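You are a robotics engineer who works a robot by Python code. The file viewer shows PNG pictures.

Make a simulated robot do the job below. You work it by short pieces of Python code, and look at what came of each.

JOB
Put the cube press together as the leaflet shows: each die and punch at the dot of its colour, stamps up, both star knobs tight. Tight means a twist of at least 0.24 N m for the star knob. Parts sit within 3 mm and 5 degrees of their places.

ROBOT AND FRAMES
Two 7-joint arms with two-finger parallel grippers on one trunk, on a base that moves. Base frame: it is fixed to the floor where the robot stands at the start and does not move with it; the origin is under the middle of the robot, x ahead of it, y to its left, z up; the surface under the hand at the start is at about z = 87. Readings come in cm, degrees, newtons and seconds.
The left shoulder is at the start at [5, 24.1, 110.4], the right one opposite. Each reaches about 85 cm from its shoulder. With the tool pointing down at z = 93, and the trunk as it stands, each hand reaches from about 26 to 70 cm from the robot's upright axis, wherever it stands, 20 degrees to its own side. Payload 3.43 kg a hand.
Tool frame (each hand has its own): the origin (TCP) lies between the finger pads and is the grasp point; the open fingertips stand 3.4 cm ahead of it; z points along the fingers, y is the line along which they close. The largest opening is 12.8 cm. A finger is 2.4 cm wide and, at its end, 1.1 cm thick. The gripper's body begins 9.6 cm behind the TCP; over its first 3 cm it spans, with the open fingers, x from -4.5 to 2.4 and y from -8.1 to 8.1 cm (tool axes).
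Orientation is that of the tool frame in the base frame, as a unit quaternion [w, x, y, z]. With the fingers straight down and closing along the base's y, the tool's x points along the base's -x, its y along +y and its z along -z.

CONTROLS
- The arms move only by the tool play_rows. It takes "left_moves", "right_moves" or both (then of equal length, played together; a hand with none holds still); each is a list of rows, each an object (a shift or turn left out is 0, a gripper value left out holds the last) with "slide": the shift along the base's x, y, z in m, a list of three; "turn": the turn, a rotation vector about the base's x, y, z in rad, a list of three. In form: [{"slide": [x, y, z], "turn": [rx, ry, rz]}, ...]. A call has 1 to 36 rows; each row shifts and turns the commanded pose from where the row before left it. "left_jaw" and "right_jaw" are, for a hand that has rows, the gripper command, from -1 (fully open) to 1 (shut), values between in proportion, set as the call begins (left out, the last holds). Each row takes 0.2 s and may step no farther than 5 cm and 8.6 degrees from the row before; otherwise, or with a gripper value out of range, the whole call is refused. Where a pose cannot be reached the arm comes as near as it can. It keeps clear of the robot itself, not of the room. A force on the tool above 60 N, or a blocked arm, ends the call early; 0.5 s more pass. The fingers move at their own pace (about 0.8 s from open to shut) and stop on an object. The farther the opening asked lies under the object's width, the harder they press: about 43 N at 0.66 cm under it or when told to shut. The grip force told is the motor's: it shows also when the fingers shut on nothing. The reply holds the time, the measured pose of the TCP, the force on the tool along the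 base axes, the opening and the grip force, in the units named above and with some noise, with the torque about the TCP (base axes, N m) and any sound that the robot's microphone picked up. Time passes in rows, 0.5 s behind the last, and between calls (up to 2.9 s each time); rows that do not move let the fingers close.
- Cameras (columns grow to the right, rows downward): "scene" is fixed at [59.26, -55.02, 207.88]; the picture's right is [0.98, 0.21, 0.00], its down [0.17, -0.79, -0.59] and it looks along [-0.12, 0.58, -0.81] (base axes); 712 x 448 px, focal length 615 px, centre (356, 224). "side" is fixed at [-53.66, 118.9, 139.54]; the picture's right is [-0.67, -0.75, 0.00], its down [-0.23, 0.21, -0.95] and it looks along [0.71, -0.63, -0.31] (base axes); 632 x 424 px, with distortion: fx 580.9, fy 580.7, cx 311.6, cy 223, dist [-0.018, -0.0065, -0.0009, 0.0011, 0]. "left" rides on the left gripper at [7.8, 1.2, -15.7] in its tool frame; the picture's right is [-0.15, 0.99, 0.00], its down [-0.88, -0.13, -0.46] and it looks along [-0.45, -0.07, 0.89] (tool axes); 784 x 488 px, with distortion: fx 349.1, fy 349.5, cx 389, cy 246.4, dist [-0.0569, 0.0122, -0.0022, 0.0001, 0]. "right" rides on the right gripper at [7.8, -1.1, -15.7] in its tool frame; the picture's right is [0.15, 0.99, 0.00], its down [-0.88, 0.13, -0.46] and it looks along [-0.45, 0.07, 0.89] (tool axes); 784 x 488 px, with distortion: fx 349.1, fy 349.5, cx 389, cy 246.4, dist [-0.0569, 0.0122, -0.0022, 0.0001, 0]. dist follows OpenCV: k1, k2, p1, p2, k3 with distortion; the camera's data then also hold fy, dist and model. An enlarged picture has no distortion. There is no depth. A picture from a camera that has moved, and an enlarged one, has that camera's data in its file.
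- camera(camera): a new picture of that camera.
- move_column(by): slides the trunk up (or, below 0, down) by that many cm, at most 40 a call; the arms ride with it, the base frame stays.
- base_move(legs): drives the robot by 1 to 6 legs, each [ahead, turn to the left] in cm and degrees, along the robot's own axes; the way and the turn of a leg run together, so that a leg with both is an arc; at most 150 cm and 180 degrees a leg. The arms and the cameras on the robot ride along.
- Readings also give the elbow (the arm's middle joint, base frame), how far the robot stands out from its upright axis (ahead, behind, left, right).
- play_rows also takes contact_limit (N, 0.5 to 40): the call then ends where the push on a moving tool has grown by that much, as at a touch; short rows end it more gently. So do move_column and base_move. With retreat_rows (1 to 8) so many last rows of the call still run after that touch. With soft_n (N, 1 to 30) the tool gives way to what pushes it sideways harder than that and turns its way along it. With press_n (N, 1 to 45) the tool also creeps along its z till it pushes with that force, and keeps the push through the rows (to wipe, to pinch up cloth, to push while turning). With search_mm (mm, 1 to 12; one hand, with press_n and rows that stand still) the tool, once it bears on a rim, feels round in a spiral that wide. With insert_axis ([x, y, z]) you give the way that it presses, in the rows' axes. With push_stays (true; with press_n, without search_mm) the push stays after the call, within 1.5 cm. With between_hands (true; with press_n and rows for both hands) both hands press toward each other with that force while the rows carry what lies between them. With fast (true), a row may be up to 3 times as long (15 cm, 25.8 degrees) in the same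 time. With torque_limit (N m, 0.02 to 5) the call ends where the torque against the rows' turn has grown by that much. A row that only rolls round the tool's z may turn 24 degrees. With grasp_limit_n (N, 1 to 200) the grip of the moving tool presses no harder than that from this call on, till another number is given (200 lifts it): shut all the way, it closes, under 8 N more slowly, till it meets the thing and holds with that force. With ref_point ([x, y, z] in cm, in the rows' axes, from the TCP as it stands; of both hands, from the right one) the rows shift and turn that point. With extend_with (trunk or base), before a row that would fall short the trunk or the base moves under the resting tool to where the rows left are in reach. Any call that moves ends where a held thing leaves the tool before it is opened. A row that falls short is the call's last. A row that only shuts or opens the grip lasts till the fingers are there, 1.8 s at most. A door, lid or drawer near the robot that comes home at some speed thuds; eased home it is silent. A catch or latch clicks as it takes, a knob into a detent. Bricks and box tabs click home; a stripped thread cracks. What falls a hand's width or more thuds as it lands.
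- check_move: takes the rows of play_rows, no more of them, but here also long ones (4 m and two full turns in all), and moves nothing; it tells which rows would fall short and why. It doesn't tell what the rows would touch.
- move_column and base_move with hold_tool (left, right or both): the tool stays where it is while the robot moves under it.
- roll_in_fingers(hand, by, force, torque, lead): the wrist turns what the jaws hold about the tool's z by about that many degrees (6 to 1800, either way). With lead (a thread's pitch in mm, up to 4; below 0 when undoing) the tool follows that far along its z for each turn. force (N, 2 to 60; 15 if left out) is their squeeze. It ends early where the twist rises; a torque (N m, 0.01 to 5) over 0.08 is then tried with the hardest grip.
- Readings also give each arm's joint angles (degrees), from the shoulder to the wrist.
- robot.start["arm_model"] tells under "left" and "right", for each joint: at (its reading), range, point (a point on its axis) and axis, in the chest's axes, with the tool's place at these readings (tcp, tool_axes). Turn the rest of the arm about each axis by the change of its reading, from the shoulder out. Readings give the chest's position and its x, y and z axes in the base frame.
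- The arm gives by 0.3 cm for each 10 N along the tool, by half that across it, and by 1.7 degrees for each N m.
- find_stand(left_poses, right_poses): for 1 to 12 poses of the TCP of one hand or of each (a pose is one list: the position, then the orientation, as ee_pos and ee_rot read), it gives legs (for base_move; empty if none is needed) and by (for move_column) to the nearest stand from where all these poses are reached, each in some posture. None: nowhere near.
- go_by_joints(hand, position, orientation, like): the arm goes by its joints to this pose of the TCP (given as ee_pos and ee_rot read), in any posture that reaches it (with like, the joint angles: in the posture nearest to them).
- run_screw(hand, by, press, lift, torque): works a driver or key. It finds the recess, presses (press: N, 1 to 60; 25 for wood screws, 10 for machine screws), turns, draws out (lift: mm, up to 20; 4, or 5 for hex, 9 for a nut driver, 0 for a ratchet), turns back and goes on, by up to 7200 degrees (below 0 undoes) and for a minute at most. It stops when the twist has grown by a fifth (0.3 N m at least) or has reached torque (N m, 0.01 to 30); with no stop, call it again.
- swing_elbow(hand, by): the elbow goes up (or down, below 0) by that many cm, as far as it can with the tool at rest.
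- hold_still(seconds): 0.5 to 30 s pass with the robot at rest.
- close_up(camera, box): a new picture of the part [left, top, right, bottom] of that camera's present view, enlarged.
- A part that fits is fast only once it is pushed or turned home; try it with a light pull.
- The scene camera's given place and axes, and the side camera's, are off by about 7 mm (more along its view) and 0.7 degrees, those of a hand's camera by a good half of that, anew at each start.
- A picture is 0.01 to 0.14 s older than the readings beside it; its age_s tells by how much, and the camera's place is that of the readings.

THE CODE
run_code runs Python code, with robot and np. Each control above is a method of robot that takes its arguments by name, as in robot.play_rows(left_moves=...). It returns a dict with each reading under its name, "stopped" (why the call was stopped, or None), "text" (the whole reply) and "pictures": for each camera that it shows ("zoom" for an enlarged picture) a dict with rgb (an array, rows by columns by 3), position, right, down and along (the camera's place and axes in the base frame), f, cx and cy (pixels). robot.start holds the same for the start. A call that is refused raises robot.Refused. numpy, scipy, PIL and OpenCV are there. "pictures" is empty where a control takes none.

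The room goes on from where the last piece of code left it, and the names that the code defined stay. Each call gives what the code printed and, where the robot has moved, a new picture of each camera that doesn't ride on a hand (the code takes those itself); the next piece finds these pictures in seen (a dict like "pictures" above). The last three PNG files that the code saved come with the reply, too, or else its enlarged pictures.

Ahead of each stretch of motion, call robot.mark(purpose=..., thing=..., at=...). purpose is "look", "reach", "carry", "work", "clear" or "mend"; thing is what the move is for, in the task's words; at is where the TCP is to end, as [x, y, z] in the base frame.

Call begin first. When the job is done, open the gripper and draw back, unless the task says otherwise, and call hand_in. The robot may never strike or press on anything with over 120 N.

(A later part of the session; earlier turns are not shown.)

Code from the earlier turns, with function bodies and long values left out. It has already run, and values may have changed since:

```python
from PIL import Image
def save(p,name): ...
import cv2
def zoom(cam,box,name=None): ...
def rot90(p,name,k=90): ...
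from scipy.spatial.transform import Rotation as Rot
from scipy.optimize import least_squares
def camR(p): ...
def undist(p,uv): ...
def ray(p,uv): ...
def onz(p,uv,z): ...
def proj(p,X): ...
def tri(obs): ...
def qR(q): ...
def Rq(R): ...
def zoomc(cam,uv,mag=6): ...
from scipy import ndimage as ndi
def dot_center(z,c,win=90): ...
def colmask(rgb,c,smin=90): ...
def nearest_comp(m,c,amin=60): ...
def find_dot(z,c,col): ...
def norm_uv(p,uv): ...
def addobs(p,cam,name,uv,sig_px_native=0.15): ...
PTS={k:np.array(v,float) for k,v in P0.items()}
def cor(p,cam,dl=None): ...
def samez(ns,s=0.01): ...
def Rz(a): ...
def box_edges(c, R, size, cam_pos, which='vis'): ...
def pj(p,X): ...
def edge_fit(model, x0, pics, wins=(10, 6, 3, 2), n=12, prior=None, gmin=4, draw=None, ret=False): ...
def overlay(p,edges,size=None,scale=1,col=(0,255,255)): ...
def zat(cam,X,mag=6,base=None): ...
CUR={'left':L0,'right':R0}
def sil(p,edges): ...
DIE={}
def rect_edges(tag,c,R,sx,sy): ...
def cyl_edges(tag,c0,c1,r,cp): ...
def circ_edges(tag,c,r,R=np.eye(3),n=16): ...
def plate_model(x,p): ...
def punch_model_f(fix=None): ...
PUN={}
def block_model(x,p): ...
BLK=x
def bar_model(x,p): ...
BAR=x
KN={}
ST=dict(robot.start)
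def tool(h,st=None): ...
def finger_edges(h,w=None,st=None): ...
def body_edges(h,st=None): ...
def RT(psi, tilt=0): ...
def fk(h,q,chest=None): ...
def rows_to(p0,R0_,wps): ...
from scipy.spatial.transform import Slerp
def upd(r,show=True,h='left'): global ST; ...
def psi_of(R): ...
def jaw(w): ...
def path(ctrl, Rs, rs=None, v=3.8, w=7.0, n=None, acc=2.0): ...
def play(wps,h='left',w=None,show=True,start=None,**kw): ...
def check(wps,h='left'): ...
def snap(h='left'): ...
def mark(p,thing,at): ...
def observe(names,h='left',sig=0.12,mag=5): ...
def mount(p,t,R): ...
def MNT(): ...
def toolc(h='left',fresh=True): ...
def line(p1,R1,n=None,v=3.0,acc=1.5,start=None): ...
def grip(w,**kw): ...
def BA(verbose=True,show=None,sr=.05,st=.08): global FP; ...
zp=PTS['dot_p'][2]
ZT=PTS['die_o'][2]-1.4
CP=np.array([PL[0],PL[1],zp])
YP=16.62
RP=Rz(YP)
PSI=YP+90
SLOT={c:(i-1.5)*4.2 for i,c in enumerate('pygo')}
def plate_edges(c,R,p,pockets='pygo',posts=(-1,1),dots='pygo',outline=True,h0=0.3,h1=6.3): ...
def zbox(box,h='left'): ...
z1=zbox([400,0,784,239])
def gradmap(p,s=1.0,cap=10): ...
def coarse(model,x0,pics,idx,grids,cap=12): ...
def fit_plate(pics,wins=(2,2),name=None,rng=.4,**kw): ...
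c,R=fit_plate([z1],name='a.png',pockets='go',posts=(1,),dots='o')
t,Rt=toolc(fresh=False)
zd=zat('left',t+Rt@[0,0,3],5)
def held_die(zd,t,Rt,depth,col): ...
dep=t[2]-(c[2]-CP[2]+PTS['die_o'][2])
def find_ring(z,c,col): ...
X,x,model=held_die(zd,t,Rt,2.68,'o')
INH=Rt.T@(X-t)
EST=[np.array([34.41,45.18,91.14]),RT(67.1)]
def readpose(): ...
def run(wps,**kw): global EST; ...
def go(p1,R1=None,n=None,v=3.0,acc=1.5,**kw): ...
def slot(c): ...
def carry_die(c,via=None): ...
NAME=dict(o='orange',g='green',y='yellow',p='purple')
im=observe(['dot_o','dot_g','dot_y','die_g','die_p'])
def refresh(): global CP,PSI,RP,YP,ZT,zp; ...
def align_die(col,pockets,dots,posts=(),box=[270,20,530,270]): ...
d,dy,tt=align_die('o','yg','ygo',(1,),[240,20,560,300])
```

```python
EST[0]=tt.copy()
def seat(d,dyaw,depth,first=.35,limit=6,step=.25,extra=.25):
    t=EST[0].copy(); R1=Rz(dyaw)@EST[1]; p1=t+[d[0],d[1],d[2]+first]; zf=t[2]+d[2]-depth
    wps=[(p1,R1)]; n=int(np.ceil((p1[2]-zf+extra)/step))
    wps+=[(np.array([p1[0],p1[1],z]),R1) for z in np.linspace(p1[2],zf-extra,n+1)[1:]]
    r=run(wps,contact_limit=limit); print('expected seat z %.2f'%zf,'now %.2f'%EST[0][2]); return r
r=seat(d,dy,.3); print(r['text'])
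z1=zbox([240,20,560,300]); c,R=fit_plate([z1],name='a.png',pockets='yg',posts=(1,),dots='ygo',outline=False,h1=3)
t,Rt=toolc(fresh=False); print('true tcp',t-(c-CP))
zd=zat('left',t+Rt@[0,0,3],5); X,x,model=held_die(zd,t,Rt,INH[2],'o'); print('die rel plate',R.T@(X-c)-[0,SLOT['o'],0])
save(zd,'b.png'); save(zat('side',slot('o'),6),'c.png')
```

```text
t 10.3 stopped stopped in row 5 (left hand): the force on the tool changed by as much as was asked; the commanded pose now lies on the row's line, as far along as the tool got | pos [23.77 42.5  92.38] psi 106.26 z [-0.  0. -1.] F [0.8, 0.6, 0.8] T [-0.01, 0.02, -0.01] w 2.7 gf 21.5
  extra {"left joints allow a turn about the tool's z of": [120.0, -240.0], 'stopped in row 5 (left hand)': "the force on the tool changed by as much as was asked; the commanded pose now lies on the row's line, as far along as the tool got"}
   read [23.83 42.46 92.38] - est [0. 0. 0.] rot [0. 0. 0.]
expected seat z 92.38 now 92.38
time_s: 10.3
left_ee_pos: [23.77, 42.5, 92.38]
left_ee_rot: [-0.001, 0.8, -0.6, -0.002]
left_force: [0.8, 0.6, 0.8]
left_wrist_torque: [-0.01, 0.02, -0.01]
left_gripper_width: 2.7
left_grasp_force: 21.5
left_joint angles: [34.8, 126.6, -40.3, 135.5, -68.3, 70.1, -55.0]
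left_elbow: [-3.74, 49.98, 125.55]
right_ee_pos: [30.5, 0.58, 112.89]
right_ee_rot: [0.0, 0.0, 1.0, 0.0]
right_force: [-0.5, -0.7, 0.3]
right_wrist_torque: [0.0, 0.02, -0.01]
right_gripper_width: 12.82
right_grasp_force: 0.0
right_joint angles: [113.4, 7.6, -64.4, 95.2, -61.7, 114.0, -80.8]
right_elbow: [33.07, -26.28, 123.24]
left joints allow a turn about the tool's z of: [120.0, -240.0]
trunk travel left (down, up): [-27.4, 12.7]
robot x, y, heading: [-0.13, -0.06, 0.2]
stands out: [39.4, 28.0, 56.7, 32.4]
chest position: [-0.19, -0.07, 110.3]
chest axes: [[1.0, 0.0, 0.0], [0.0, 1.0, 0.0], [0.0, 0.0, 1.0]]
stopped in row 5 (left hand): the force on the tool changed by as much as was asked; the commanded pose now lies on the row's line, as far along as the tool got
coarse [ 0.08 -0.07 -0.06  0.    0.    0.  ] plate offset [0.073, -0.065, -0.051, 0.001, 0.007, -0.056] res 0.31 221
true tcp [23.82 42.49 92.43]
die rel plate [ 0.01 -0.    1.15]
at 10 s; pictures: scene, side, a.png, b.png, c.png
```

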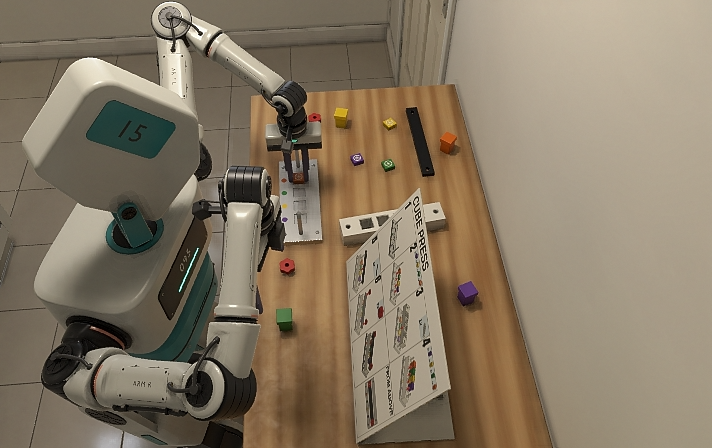

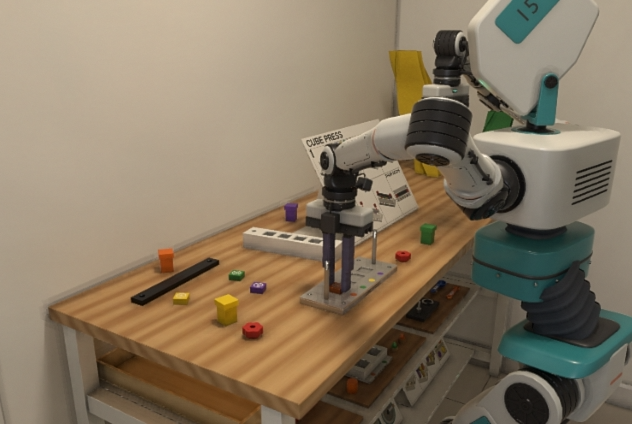

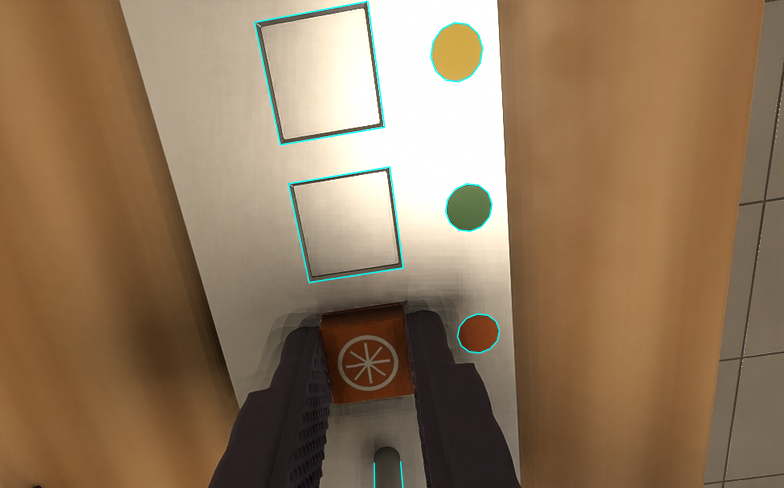

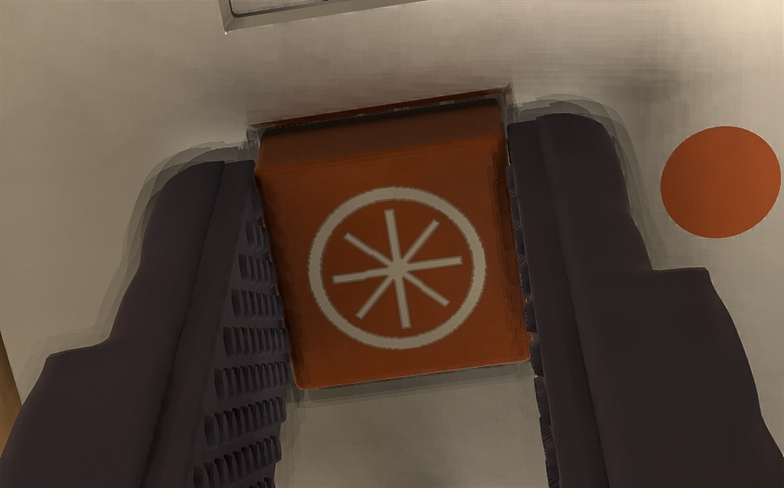

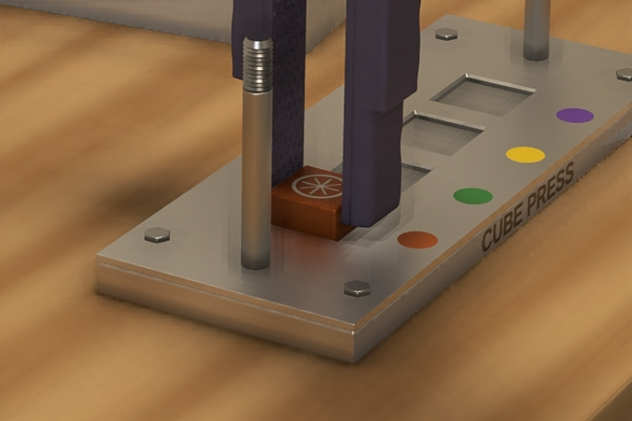

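```python
EST[0]=t-(c-CP)
def gboxes(w):
    B=[]
    for s in(-1,1):
        B.append(([0,s*(w/2+.55),1.45],[1.2,.55,1.95],'tip')); B.append(([0,s*(w/2+.9),-5.05],[1.45,.9,4.55],'finger'))
    B+=[([0,0,-12.3],[2.4,max(6.9,w/2+1.8),2.7],'body'),([-3.6,0,-13],[1.2,2.2,3.2],'box'),([0,0,-22],[5,5,7],'wrist'),([8.3,1.2,-17],[2.3,2.3,2.3],'cam')]
    return B
def boxpts(c,yaw,size,st=.5):
    g=[np.linspace(-s/2,s/2,max(2,int(s/st)+1)) for s in size]; P=np.array(np.meshgrid(*g)).reshape(3,-1).T; P[:,2]-=size[2]/2
    return np.array(c)+P@Rz(yaw).T
SH=np.array([.13,.08,-.39])  # shift of the first survey into the refined frame
def quadpts(a,b,c,d,n=50):
    u,v=np.meshgrid(np.linspace(0,1,n),np.linspace(0,1,n)); u=u.reshape(-1,1);v=v.reshape(-1,1); a,b,c,d=map(np.array,(a,b,c,d))
    return (a*(1-u)+b*u)*(1-v)+(d*(1-u)+c*u)*v
OB={}
for s in(-1,1): OB['post%d'%s]=boxpts(CP+RP@[0,s*10.8,8.1],0,(1,1,8.1))
OB['plate']=boxpts(CP,YP,(10,26,.1))
for k in 'ogyp':
    OB['pun_'+k]=boxpts(PUN[k][:3]+SH,PUN[k][3],(3.3,3.3,4.6)); OB['die_'+k]=boxpts(PTS['die_'+k],DIE[k][0],(2.8,2.8,1.4))
OB['block']=boxpts(BLK[:3]+SH,BLK[3],(5.2,25,3.8),1); OB['bar']=boxpts(BAR[:3]+SH,BAR[3],(3.2,25,1.2),1)
for k in 'LR': OB['knob'+k]=boxpts(KN[k]+SH,0,(4,4,1.8))
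OB['leaf']=np.vstack([quadpts([40.9,21.2,87.5],[55.16,24.75,114.03],[65.8,-15.62,113.9],[51.32,-18.84,87.5]),quadpts([44,13.4,87.5],[60.2,17.8,87.5],[57,16.9,113],[57,16.9,113])])+SH
def clearance(wps,w,skip=(),held=None,start=None,top=4):
    t0,R0_=start or EST; poses=[]
    for p,R in wps:
        sl=Slerp([0,1],Rot.from_matrix([R0_,R]))
        for a in(.33,.66,1): poses.append((np.array(t0)*(1-a)+np.array(p)*a,sl(a).as_matrix()))
        t0,R0_=p,R
    out={}
    for n,P in OB.items():
        if n in skip: continue
        for i,(p,R) in enumerate(poses):
            if np.linalg.norm(P[::7]-p,axis=1).min()>36: continue
            Q=(P-p)@R
            for c,hs,bn in gboxes(w)+([held] if held else []):
                QQ=Q if bn!='held' or len(c)==3 else (Q-c[0])@c[1]; cc=c if len(c)==3 else 0
                d=np.linalg.norm(np.maximum(np.abs(QQ-cc)-hs,0),axis=1).min()
                if n not in out or d<out[n][0]: out[n]=(round(float(d),2),bn,i//3)
    return sorted(out.items(),key=lambda a:a[1][0])[:top]
def reach_die(c,via=None,ry=(.3,.9)):
    X=PTS['die_'+c]; hov=np.array([X[0],X[1],PTS['die_o'][2]-1.4+3.4+2.6]); t=EST[0]
    psi=DIE[c][0]+90
    ctrl=[t,t+[0,0,4],t+RP@[6,0,5]]+([] if via is None else via)+[hov+[0,0,3],hov]
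    return path(ctrl,[EST[1],RT(psi)],ry)
OB['die_o']=boxpts(slot('o')+[0,0,1.12],YP,(2.8,2.8,1.2))
wps=reach_die('g'); print(len(wps),clearance(wps,4.6))
mark('clear','orange die',EST[0]+[0,0,3]); grip(4.6)
mark('reach','green die',PTS['die_g']+[0,0,2.55]); run(wps)
save(CUR['left'],'a.png'); save(zat('side',slot('o'),6),'b.png')
```

```text
10 [('plate', (0.71, 'tip', 0)), ('die_o', (0.84, 'tip', 0)), ('die_g', (1.5, 'tip', 9)), ('post1', (2.55, 'finger', 2))]
t 11.2 stopped None | pos [23.77 42.5  92.38] psi 106.26 z [-0.  0. -1.] F [0.3, -0.3, -0.2] T [-0.01, -0.03, 0.02] w 4.6 gf 0.1
  extra {'left_mean force': [-0.1, -0.18, 0.0], 'right_mean force': [0.02, 0.04, -0.09], "left joints allow a turn about the tool's z of": [120.0, -240.0]}
t 13.5 stopped None | pos [45.19 52.87 92.99] psi 124.31 z [ 0. -0. -1.] F [-0.3, 0.0, 0.2] T [0.01, 0.0, -0.03] w 4.6 gf 0.1
  extra {"left joints allow a turn about the tool's z of": [120.0, -250.0]}
   read [45.21 52.78 92.93] - est [-0.05  0.04 -0.16] rot [-0.19 -0.23  0.44]
at 13 s; pictures: scene, side, a.png, b.png
```

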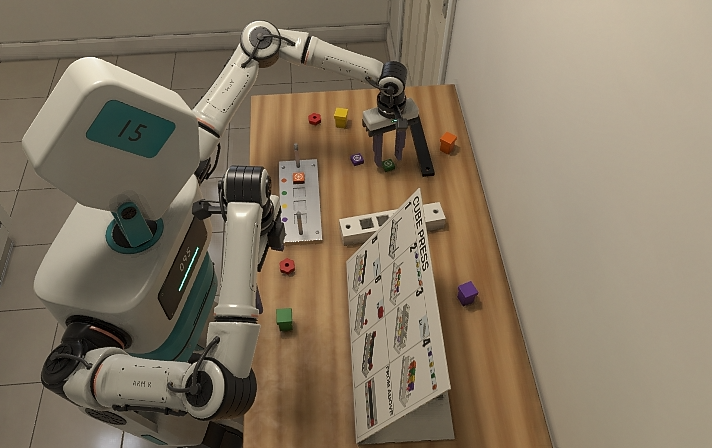

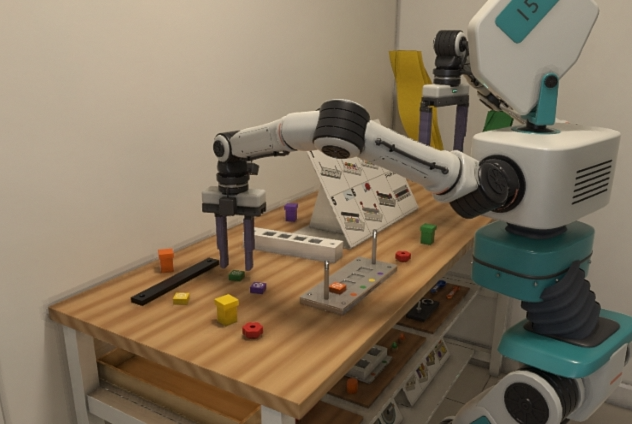

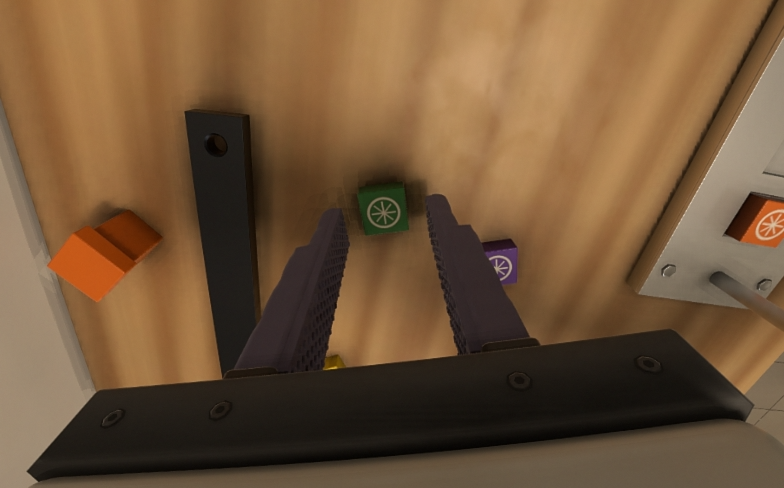

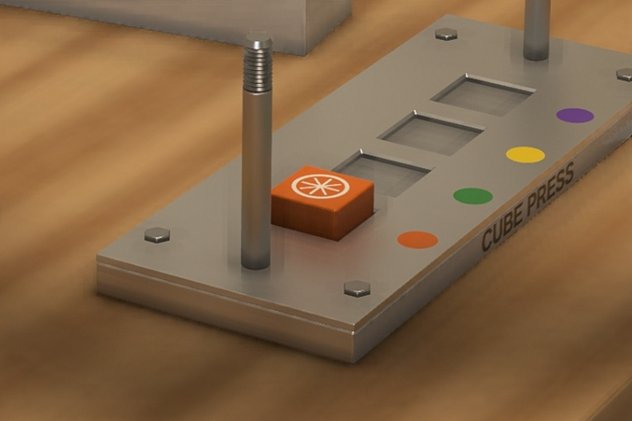

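```python
def ring_fit(z,X0,Rn=np.eye(3)):
    # centre and mid radius of the stamp ring in the plane through X0
    q=find_ring(z,pj(z,X0)[0],None); X=onz(z,q,X0[2]); g=ndi.gaussian_filter(z['rgb'].astype(float)[...,2]+z['rgb'].astype(float)[...,1]*.0,1)
    g=ndi.gaussian_filter(z['rgb'].astype(float).min(2),.8)
    for it in range(2):
        P=[]; rr=np.arange(.80,1.25,.005)
        for a in np.radians(np.arange(0,360,7.5)):
            e=np.array([np.cos(a),np.sin(a),0]); uv=pj(z,X+rr[:,None]*e); v=ndi.map_coordinates(g,[uv[:,1],uv[:,0]],order=1)
            w=np.clip(v-(v.max()+v.min())/2,0,None); P.append(X+e*(w@rr)/w.sum())
        P=np.array(P); s=least_squares(lambda x:np.hypot(P[:,0]-x[0],P[:,1]-x[1])-x[2],[X[0],X[1],1],loss='cauchy',f_scale=.01); X=np.array([s.x[0],s.x[1],X0[2]])
    return X,s.x[2]
X,rr=ring_fit(zd,X); print('ring mid radius (held orange)',rr); RR=rr
def die_in_view(X0,yaw0):
    z=zat('left',X0,5); X,r=ring_fit(z,X0); o=z['position']; X=o+(X-o)*RR/r
    model=lambda x,p:[e for e in box_edges(X,Rz(x[0]),(x[1],x[1],1.4),p['position']) if e[0][0]!='v']
    x,e,n=edge_fit(model,[yaw0,2.74],[z],wins=(8,4,3)); return X,x[0],z,model(x,z)
def pick_die(c):
    global INH,EST
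    t,Rt=toolc(); X,yaw,z,E=die_in_view(PTS['die_'+c],DIE[c][0]); print('die seen',X,'yaw %.2f'%yaw,'rel tcp',X-t,'| by est',PTS['die_'+c]-EST[0])
    assert np.abs((X-t)-(PTS['die_'+c]-EST[0])).max()<.5
    dpsi=yaw+90-psi_of(Rt); d=X-t+[0,0,2.62]
    go(EST[0]+d,Rz(dpsi)@EST[1],n=3)
    grip(0,grasp_limit_n=20)
    t,Rt=toolc(); X,yaw,z,E=die_in_view(t+Rt@[0,0,2.62],psi_of(Rt)); INH=Rt.T@(X-t); print('in hand',INH,'yaw diff %.2f'%(yaw-psi_of(Rt)))
    Image.fromarray(overlay(z,E)).save('c.png')
    assert 2.5<ST['left_gripper_width']<2.9
pick_die('g')
```

```text
ring mid radius (held orange) 0.9246084499722463
die seen [45.38 52.75 88.3 ] yaw 33.90 rel tcp [ 0.14  0.06 -4.56] | by est [ 0.   0.  -4.6]
t 14.5 stopped None | pos [45.38 52.94 91.06] psi 123.95 z [ 0.01 -0.   -1.  ] F [0.5, -1.0, -0.6] T [0.02, -0.02, -0.02] w 4.6 gf 0.2
  extra {"left joints allow a turn about the tool's z of": [120.0, -250.0]}
   read [45.37 52.98 91.01] - est [-0.04  0.19 -0.13] rot [-0.16 -0.49  0.36]
t 16.2 stopped None | pos [45.39 52.94 91.05] psi 123.80 z [ 0.01 -0.   -1.  ] F [0.2, 0.4, 0.4] T [0.01, -0.03, -0.01] w 2.69 gf 16.1
  extra {'left_mean force': [-0.04, -0.04, -0.03], 'right_mean force': [0.2, 0.03, -0.15], "left joints allow a turn about the tool's z of": [120.0, -250.0]}
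in hand [0.05 0.   2.57] yaw diff -0.13
at 16 s; pictures: scene, side, c.png
```

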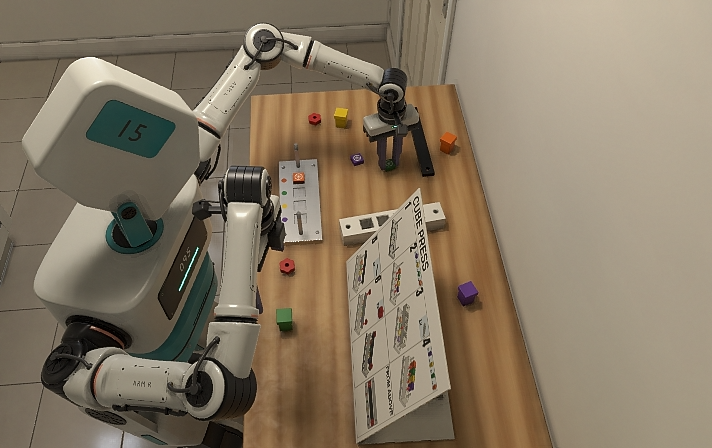

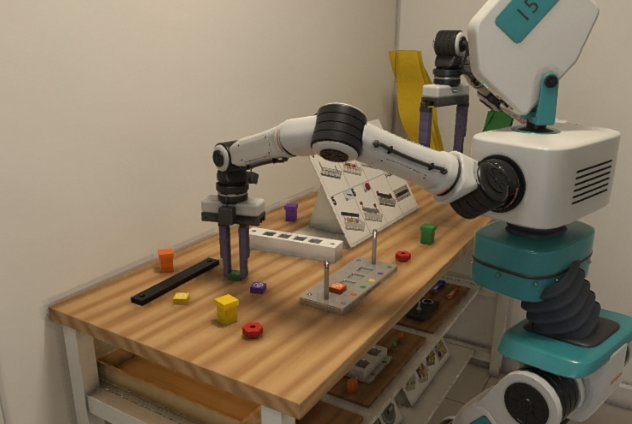

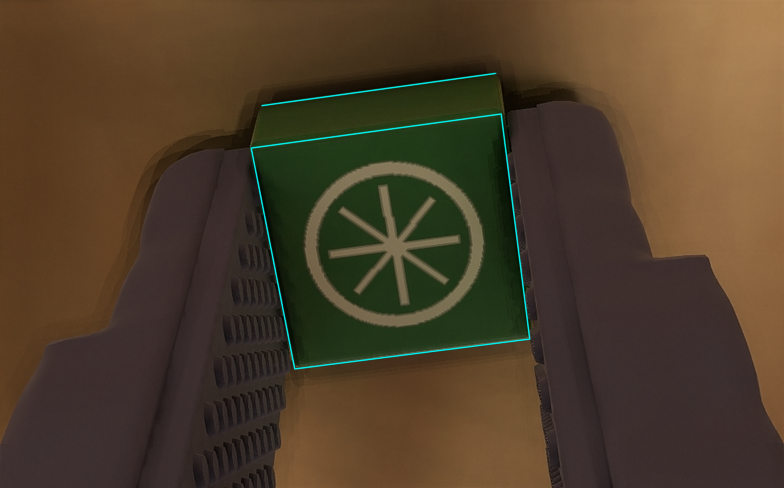

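```python
def run(wps,**kw):
    global EST
    r=play(wps,start=tuple(EST),**kw); t,R=readpose()
    if r['stopped'] is None and 'press_n' not in kw: EST=[np.array(wps[-1][0],float),wps[-1][1]]
    else: EST=[t,wps[-1][1]]
    print('   read',t,'- est',t-EST[0],'rot',np.degrees(Rot.from_matrix(R@EST[1].T).as_rotvec())); return r
def carry_die(c,via=None):
    Rg=RT(PSI); tgt=slot(c)+[0,0,1.4+.7]-Rg@INH; t=EST[0]
    ctrl=[t,t+[0,0,5]]+([] if via is None else via)+[tgt+RP@[7,0,3.5],tgt+[0,0,2.8],tgt]
    wps=path(ctrl,[EST[1],Rg],[.1,.7],v=3.5); cl=clearance(wps,2.75,skip=['die_'+c],held=(INH+[0,0,.7],[1.4,1.4,.7],'held')); print(len(wps),cl)
    assert all(v[0]>.5 for k,v in cl)
    mark('carry',NAME[c]+' die',tgt-[0,0,1]); return run(wps)
def align_die(col,pockets,dots,posts=(),box=[240,20,560,300],outline=False):
    snap(); z1=zbox(box); c,R=fit_plate([z1],name='a.png',pockets=pockets,posts=posts,dots=dots,outline=outline,h1=3)
    t,Rt=toolc(fresh=False); X,yaw,zd,E=die_in_view(t+Rt@INH,psi_of(Rt)); pk=c+R@[0,SLOT[col],0]
    dyaw=(np.degrees(np.arctan2(R[1,0],R[0,0]))-yaw+45)%90-45
    print('in tool',Rt.T@(X-t),'die->pocket',pk-X+[0,0,1.4],'dyaw %.2f'%dyaw,'true tcp',t-(c-CP))
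    Image.fromarray(overlay(zd,E+rect_edges('p',pk,R,3.1,3.1))).save('b.png')
    return pk-X+[0,0,1.4],dyaw,t-(c-CP)
carry_die('g'); d,dy,tt=align_die('g','py','pygo')
```

```text
11 [('plate', (0.7, 'held', 10)), ('die_o', (1.4, 'held', 10)), ('die_p', (3.66, 'tip', 1)), ('bar', (5.29, 'tip', 0))]
t 18.8 stopped None | pos [24.97 38.58 93.27] psi 106.99 z [ 0. -0. -1.] F [0.1, -0.6, -0.1] T [-0.03, -0.01, 0.01] w 2.69 gf 16.6
  extra {"left joints allow a turn about the tool's z of": [130.0, -230.0]}
   read [24.99 38.64 93.31] - est [0.05 0.01 0.04] rot [ 0.02 -0.07  0.4 ]
coarse [0.17 0.08 0.   0.   0.   0.  ] plate offset [0.159, 0.093, -0.051, 0.001, 0.005, -0.003] res 0.34 212
in tool [0.05 0.   2.55] die->pocket [ 0.09  0.03 -0.86] dyaw -0.29 true tcp [24.85 38.6  93.4 ]
at 19 s; pictures: scene, side, a.png, b.png
```

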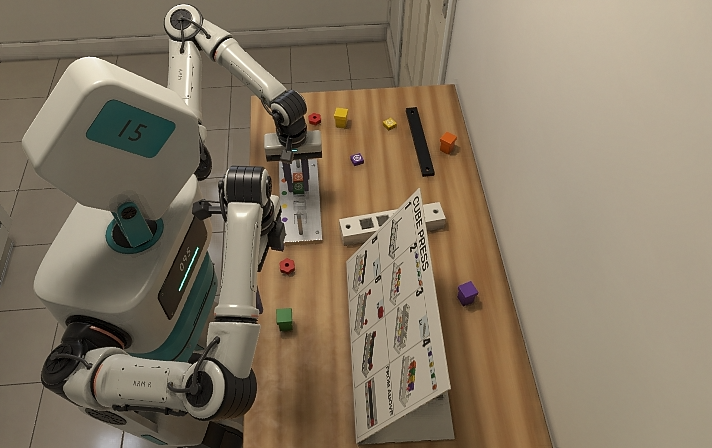

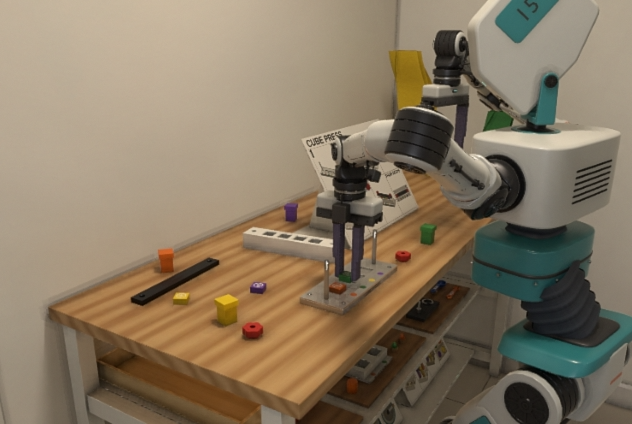

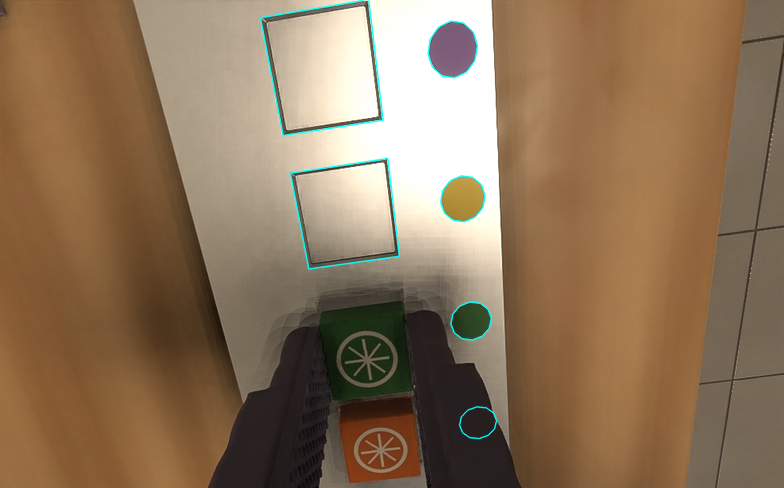

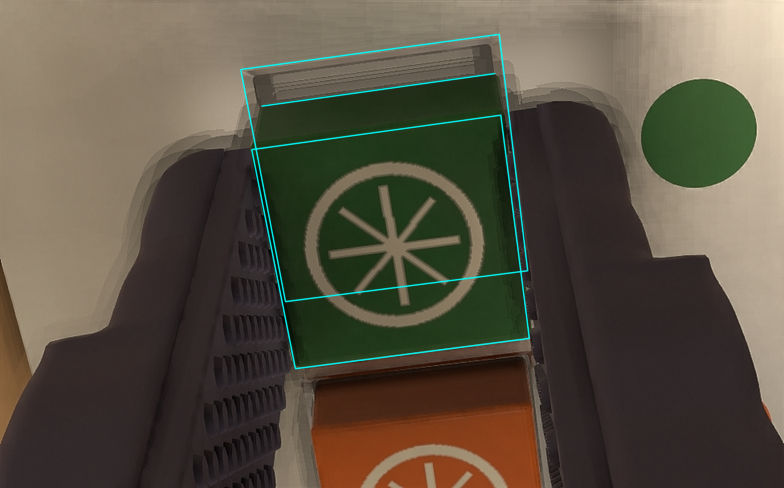

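```python
def seat_die(col,d,dy,tt,pockets,dots,posts=(),**kw):
    EST[0]=tt.copy(); r=seat(d,dy,.28)
    d2,dy2,t2=align_die(col,pockets,dots,posts,**kw); EST[0]=t2
    ok=np.hypot(*d2[:2])<.12 and d2[2]>.17; print('seated',ok); OB['die_'+col]=boxpts(slot(col)+[0,0,1.12],YP,(2.8,2.8,1.2)); return ok
ok=seat_die('g',d,dy,tt,'py','pyg')
if ok:
    wps=reach_die('y'); cl=clearance(wps,4.6); print(len(wps),cl)
    mark('clear','green die',EST[0]+[0,0,3]); grip(4.6)
    if all(v[0]>.5 for k,v in cl):
        mark('reach','yellow die',PTS['die_y']+[0,0,2.6]); run(wps); save(CUR['left'],'c.png')
```

```text
t 20.4 stopped stopped in row 5 (left hand): the force on the tool changed by as much as was asked; the commanded pose now lies on the row's line, as far along as the tool got | pos [25.13 38.71 92.29] psi 106.51 z [ 0.  0. -1.] F [0.3, 0.1, -0.4] T [-0.02, 0.02, -0.01] w 2.69 gf 16.6
  extra {"left joints allow a turn about the tool's z of": [130.0, -230.0], 'stopped in row 5 (left hand)': "the force on the tool changed by as much as was asked; the commanded pose now lies on the row's line, as far along as the tool got"}
   read [25.05 38.7  92.31] - est [0. 0. 0.] rot [ 0.11 -0.13  0.26]
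expected seat z 92.26 now 92.31
coarse [ 0.02  0.02 -0.06  0.    0.    0.  ] plate offset [0.015, 0.034, -0.054, 0.001, 0.005, 0.086] res 0.36 202
in tool [0.05 0.   2.54] die->pocket [-0.03 -0.03  0.15] dyaw 0.16 true tcp [24.96 38.66 92.39]
seated False
at 20 s; pictures: scene, side, a.png, b.png
```

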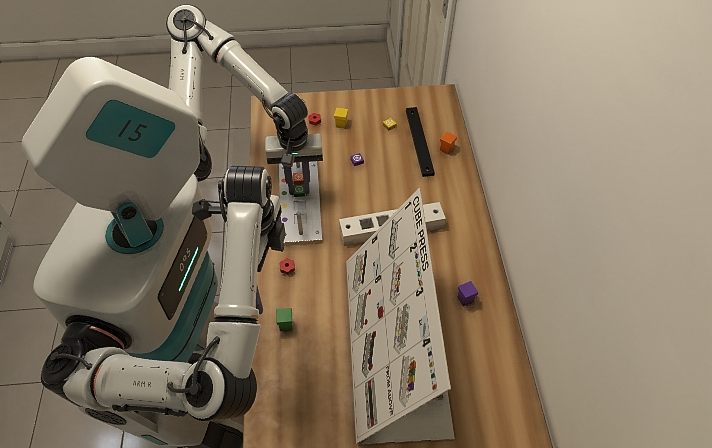

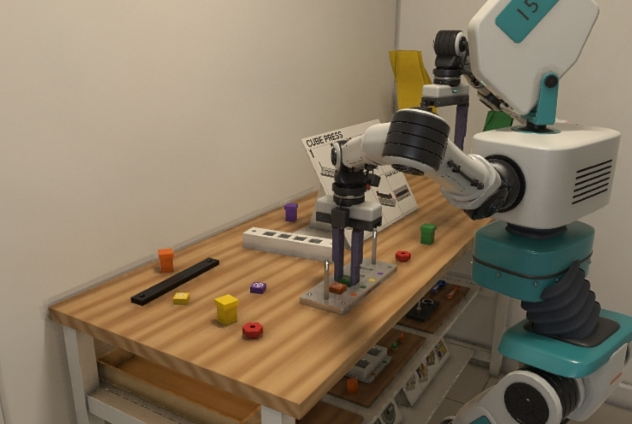

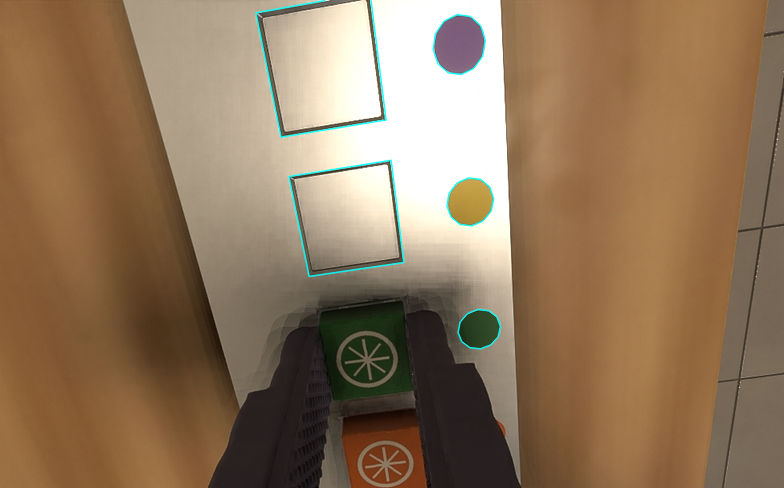

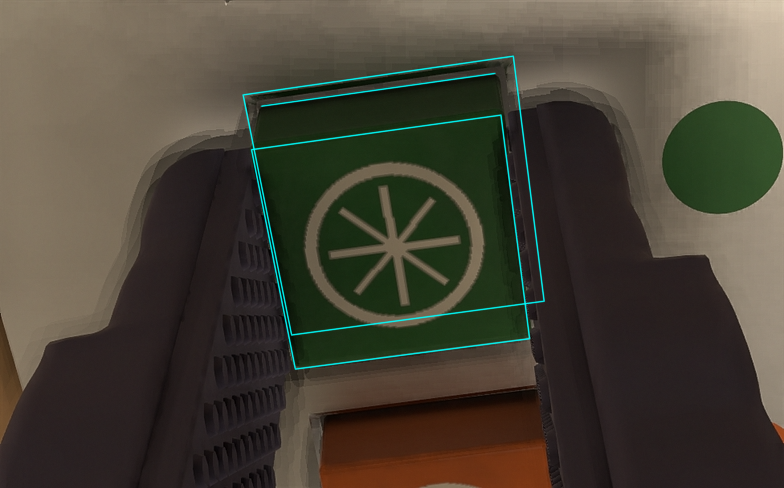

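```python
def die_seat_report(cols):
    for col in cols:
        X0=slot(col)+[0,0,1.15]; obs=[]
        for cam in('scene','side'):
            z=zat(cam,X0,6); q=find_ring(z,pj(z,X0)[0],col)
            if q is not None: obs.append((z,q))
        if len(obs)==2: X,e=tri(obs); print(col,'rel slot',np.round(RP.T@(X-slot(col)),3).tolist(),e)
        else: print(col,'seen by',len(obs),[np.round(RP.T@(onz(z,q,X0[2])-slot(col)),3).tolist() for z,q in obs])
wps=reach_die('y'); cl=clearance(wps,4.6); print(len(wps),cl)
mark('clear','green die',EST[0]+[0,0,3]); grip(4.6)
if all(v[0]>.5 for k,v in cl):
    mark('reach','yellow die',PTS['die_y']+[0,0,2.6]); run(wps); save(CUR['left'],'a.png')
die_seat_report('og'); save(zat('side',slot('g'),6),'b.png')
```

```text
13 [('plate', (0.69, 'tip', 0)), ('die_g', (0.83, 'tip', 0)), ('die_y', (1.5, 'tip', 12)), ('die_o', (1.73, 'tip', 0))]
t 21.1 stopped None | pos [25.13 38.71 92.28] psi 106.51 z [ 0.  0. -1.] F [0.3, 0.3, 1.3] T [-0.01, -0.01, 0.01] w 4.59 gf 0.1
  extra {'left_mean force': [-0.1, 0.06, -0.08], 'right_mean force': [0.29, 0.07, 0.36], "left joints allow a turn about the tool's z of": [130.0, -230.0]}
t 24.1 stopped None | pos [42.97 67.8  93.06] psi 137.91 z [ 0.    0.01 -1.  ] F [-0.4, -0.7, -0.3] T [-0.01, -0.02, -0.04] w 4.59 gf 0.1
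  extra {"left joints allow a turn about the tool's z of": [100.0, -260.0]}
   read [43.02 67.82 93.02] - est [-0.02 -0.04 -0.07] rot [ 0.22 -0.04  0.24]
o rel slot [0.014, 0.011, 1.09] [0.0, 0.0]
g rel slot [0.034, 0.02, 1.093] [0.0, 0.0]
at 24 s; pictures: scene, side, a.png, b.png
```

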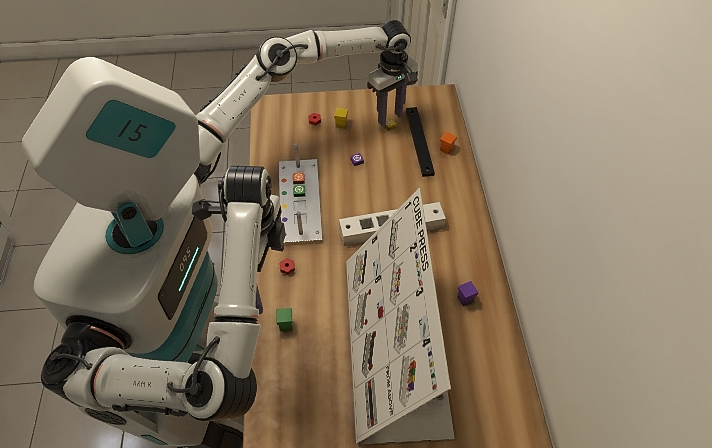

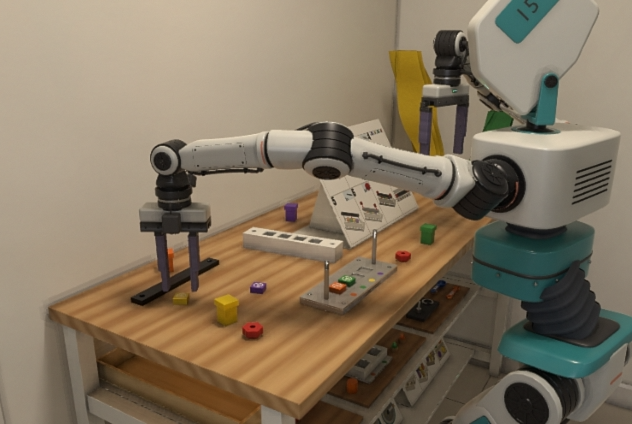

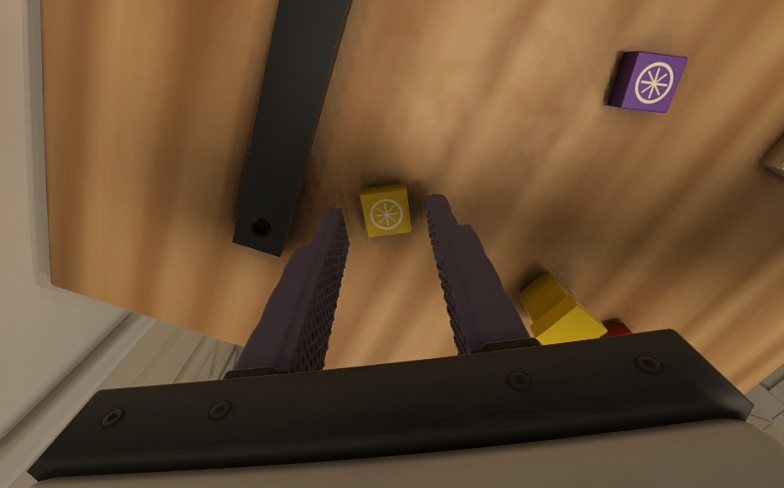

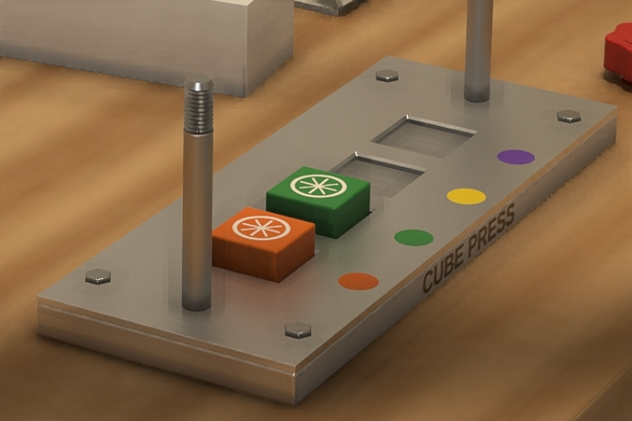

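```python
snap(); observe(['die_y','die_p']); BA(show=['left','die_p','die_y']); refresh()
pick_die('y')
carry_die('y'); d,dy,tt=align_die('y','p','py',(-1,),outline=True)
```

```text
die_y pred [396.37 247.34] seen [395.89 250.85] err cm [-0.02  0.04  0.  ]
die_p pred [388.69 251.56] seen [378.2  260.56] err cm [0.01 0.12 0.  ]
left [-0.13  0.16  0.11] [ 0.03 -0.28  0.51] sd [0.13 0.07 0.08] [0.03 0.08 0.1 ]
die_p [36.85 53.08 88.46] [0.05 0.06 0.11]
die_y [43.01 67.88 88.46] [0.06 0.07 0.11]
FP [1.16 0.09 3.32] pitch 4.198 rms 0.38 []
CP [25.53 36.58 88.57] yaw 16.57
die seen [42.97 67.95 88.34] yaw 47.41 rel tcp [-0.11  0.12 -4.65] | by est [-0.02  0.03 -4.63]
t 25.0 stopped None | pos [42.99 67.91 91.09] psi 137.55 z [ 0. -0. -1.] F [0.1, 0.0, 0.1] T [-0.03, 0.0, 0.0] w 4.59 gf 0.1
  extra {"left joints allow a turn about the tool's z of": [100.0, -260.0]}
   read [43.   67.93 91.03] - est [ 0.07 -0.05 -0.03] rot [-0.18 -0.15  0.33]
t 27.0 stopped None | pos [42.99 67.92 91.09] psi 137.69 z [ 0. -0. -1.] F [-0.1, 0.7, -0.1] T [0.04, 0.03, 0.0] w 2.73 gf 16.3
  extra {'left_mean force': [-0.03, -0.05, 0.11], 'right_mean force': [-0.11, -0.15, -0.04], "left joints allow a turn about the tool's z of": [100.0, -260.0]}
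in hand [0.01 0.01 2.58] yaw diff -0.09
15 [('plate', (0.67, 'held', 14)), ('die_g', (1.38, 'held', 14)), ('bar', (2.61, 'tip', 0)), ('die_p', (3.8, 'held', 5))]
t 30.4 stopped None | pos [26.41 34.51 93.18] psi 107.15 z [ 0. -0. -1.] F [-0.9, 0.1, -0.1] T [0.01, 0.03, 0.0] w 2.71 gf 21.0
  extra {"left joints allow a turn about the tool's z of": [140.0, -220.0]}
   read [26.42 34.52 93.12] - est [ 0.29 -0.06 -0.12] rot [-0.23 -0.02  0.55]
coarse [ 0.17 -0.01 -0.24  0.    0.    0.  ] plate offset [0.175, -0.026, -0.18, -0.0, -0.002, 0.025] res 0.31 151
in tool [0.01 0.01 2.57] die->pocket [-0.13  0.04 -0.7 ] dyaw -0.53 true tcp [26.26 34.55 93.24]
at 30 s; pictures: scene, side, c.png, a.png, b.png
```

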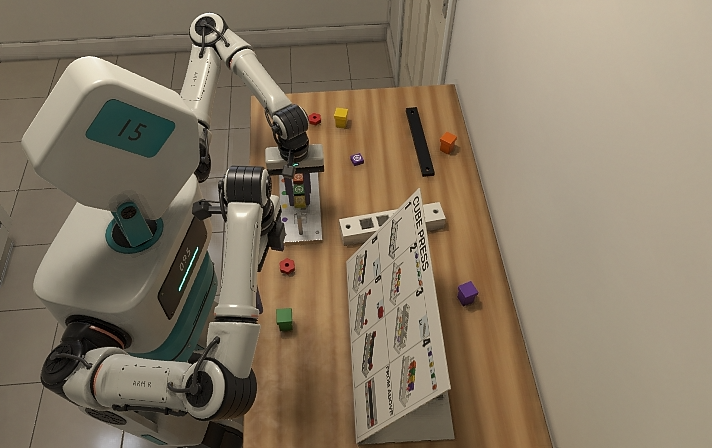

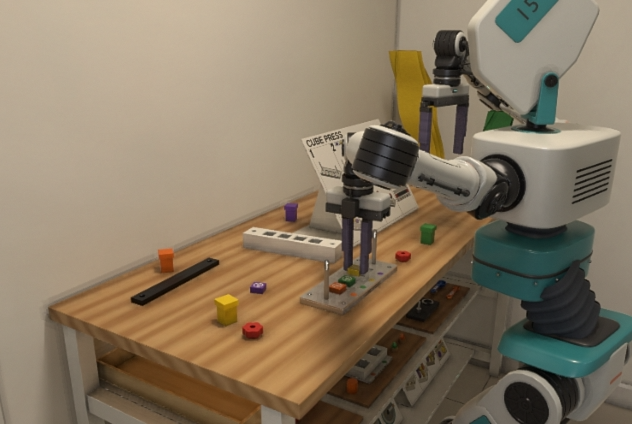

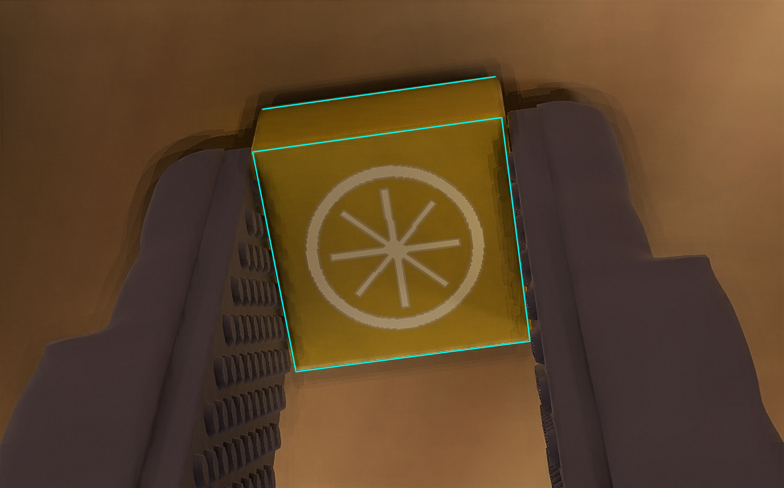

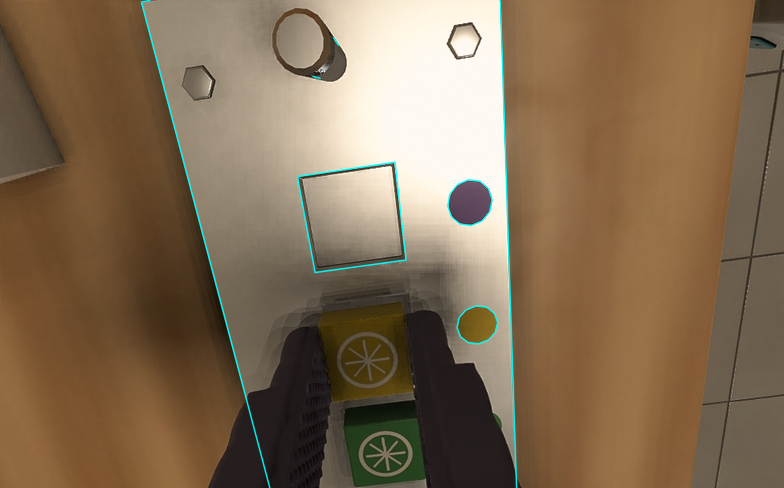

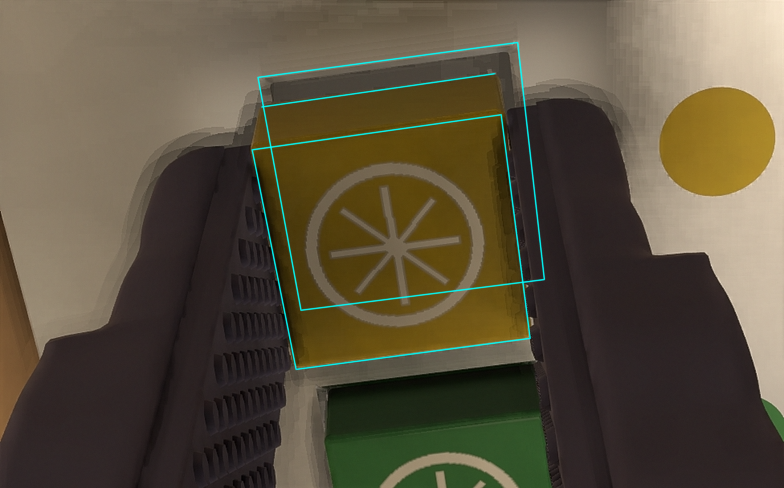

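```python
EST[1]=Rot.from_rotvec(np.radians([-.03,-.1,.36])).as_matrix()@EST[1]  # bookkeeping: mean offset of the readings
def seat_die(col,d,dy,tt,pockets,dots,posts=(),**kw):
    EST[0]=tt.copy(); r=seat(d,dy,.28)
    d2,dy2,t2=align_die(col,pockets,dots,posts,**kw); EST[0]=t2
    ok=np.hypot(*d2[:2])<.12 and d2[2]>.11; print('seated',ok); OB['die_'+col]=boxpts(slot(col)+[0,0,1.12],YP,(2.8,2.8,1.2)); return ok
ok=seat_die('y',d,dy,tt,'p','py',(-1,),outline=True)
if ok:
    wps=reach_die('p'); cl=clearance(wps,4.6); print(len(wps),cl)
    mark('clear','yellow die',EST[0]+[0,0,3]); grip(4.6)
    if all(v[0]>.5 for k,v in cl):
        mark('reach','purple die',PTS['die_p']+[0,0,2.6]); run(wps); save(CUR['left'],'c.png'); die_seat_report('ogy')
```

```text
t 32.2 stopped stopped in row 5 (left hand): the force on the tool changed by as much as was asked; the commanded pose now lies on the row's line, as far along as the tool got | pos [26.12 34.61 92.26] psi 106.42 z [ 0.01 -0.   -1.  ] F [-0.3, -0.5, 0.5] T [0.04, 0.02, -0.03] w 2.71 gf 21.0
  extra {"left joints allow a turn about the tool's z of": [140.0, -220.0], 'stopped in row 5 (left hand)': "the force on the tool changed by as much as was asked; the commanded pose now lies on the row's line, as far along as the tool got"}
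   read [26.1  34.56 92.25] - est [0. 0. 0.] rot [-0.3  -0.18 -0.02]
expected seat z 92.26 now 92.25
coarse [-0.01 -0.1  -0.06  0.    0.    0.  ] plate offset [-0.008, -0.102, -0.04, -0.001, -0.002, 0.025] res 0.34 150
in tool [0.   0.01 2.59] die->pocket [ 0.04 -0.03  0.27] dyaw 0.46 true tcp [26.08 34.62 92.29]
seated True
10 [('plate', (0.57, 'tip', 0)), ('die_y', (0.88, 'tip', 0)), ('die_p', (1.47, 'tip', 9)), ('die_g', (1.76, 'tip', 0))]
t 32.9 stopped None | pos [26.08 34.6  92.09] psi 106.58 z [ 0.01  0.   -1.  ] F [-0.6, 0.6, -0.5] T [0.02, -0.01, -0.04] w 4.6 gf 0.0
  extra {'left_mean force': [0.56, -0.69, 0.1], 'right_mean force': [0.05, 0.13, 0.08], "left joints allow a turn about the tool's z of": [140.0, -220.0]}
t 35.3 stopped None | pos [36.67 52.98 92.65] psi 125.33 z [ 0. -0. -1.] F [0.2, -0.3, 0.3] T [0.02, 0.01, 0.04] w 4.6 gf 0.2
  extra {"left joints allow a turn about the tool's z of": [120.0, -250.0]}
   read [36.71 52.98 92.59] - est [-0.14 -0.1  -0.47] rot [-0.26 -0.16 -0.22]
o rel slot [0.014, 0.018, 1.089] [0.01, 0.01]
g rel slot [0.035, 0.021, 1.093] [0.0, 0.0]
y rel slot [-0.028, 0.039, 1.094] [0.0, 0.0]
at 35 s; pictures: scene, side, a.png, b.png, c.png
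```

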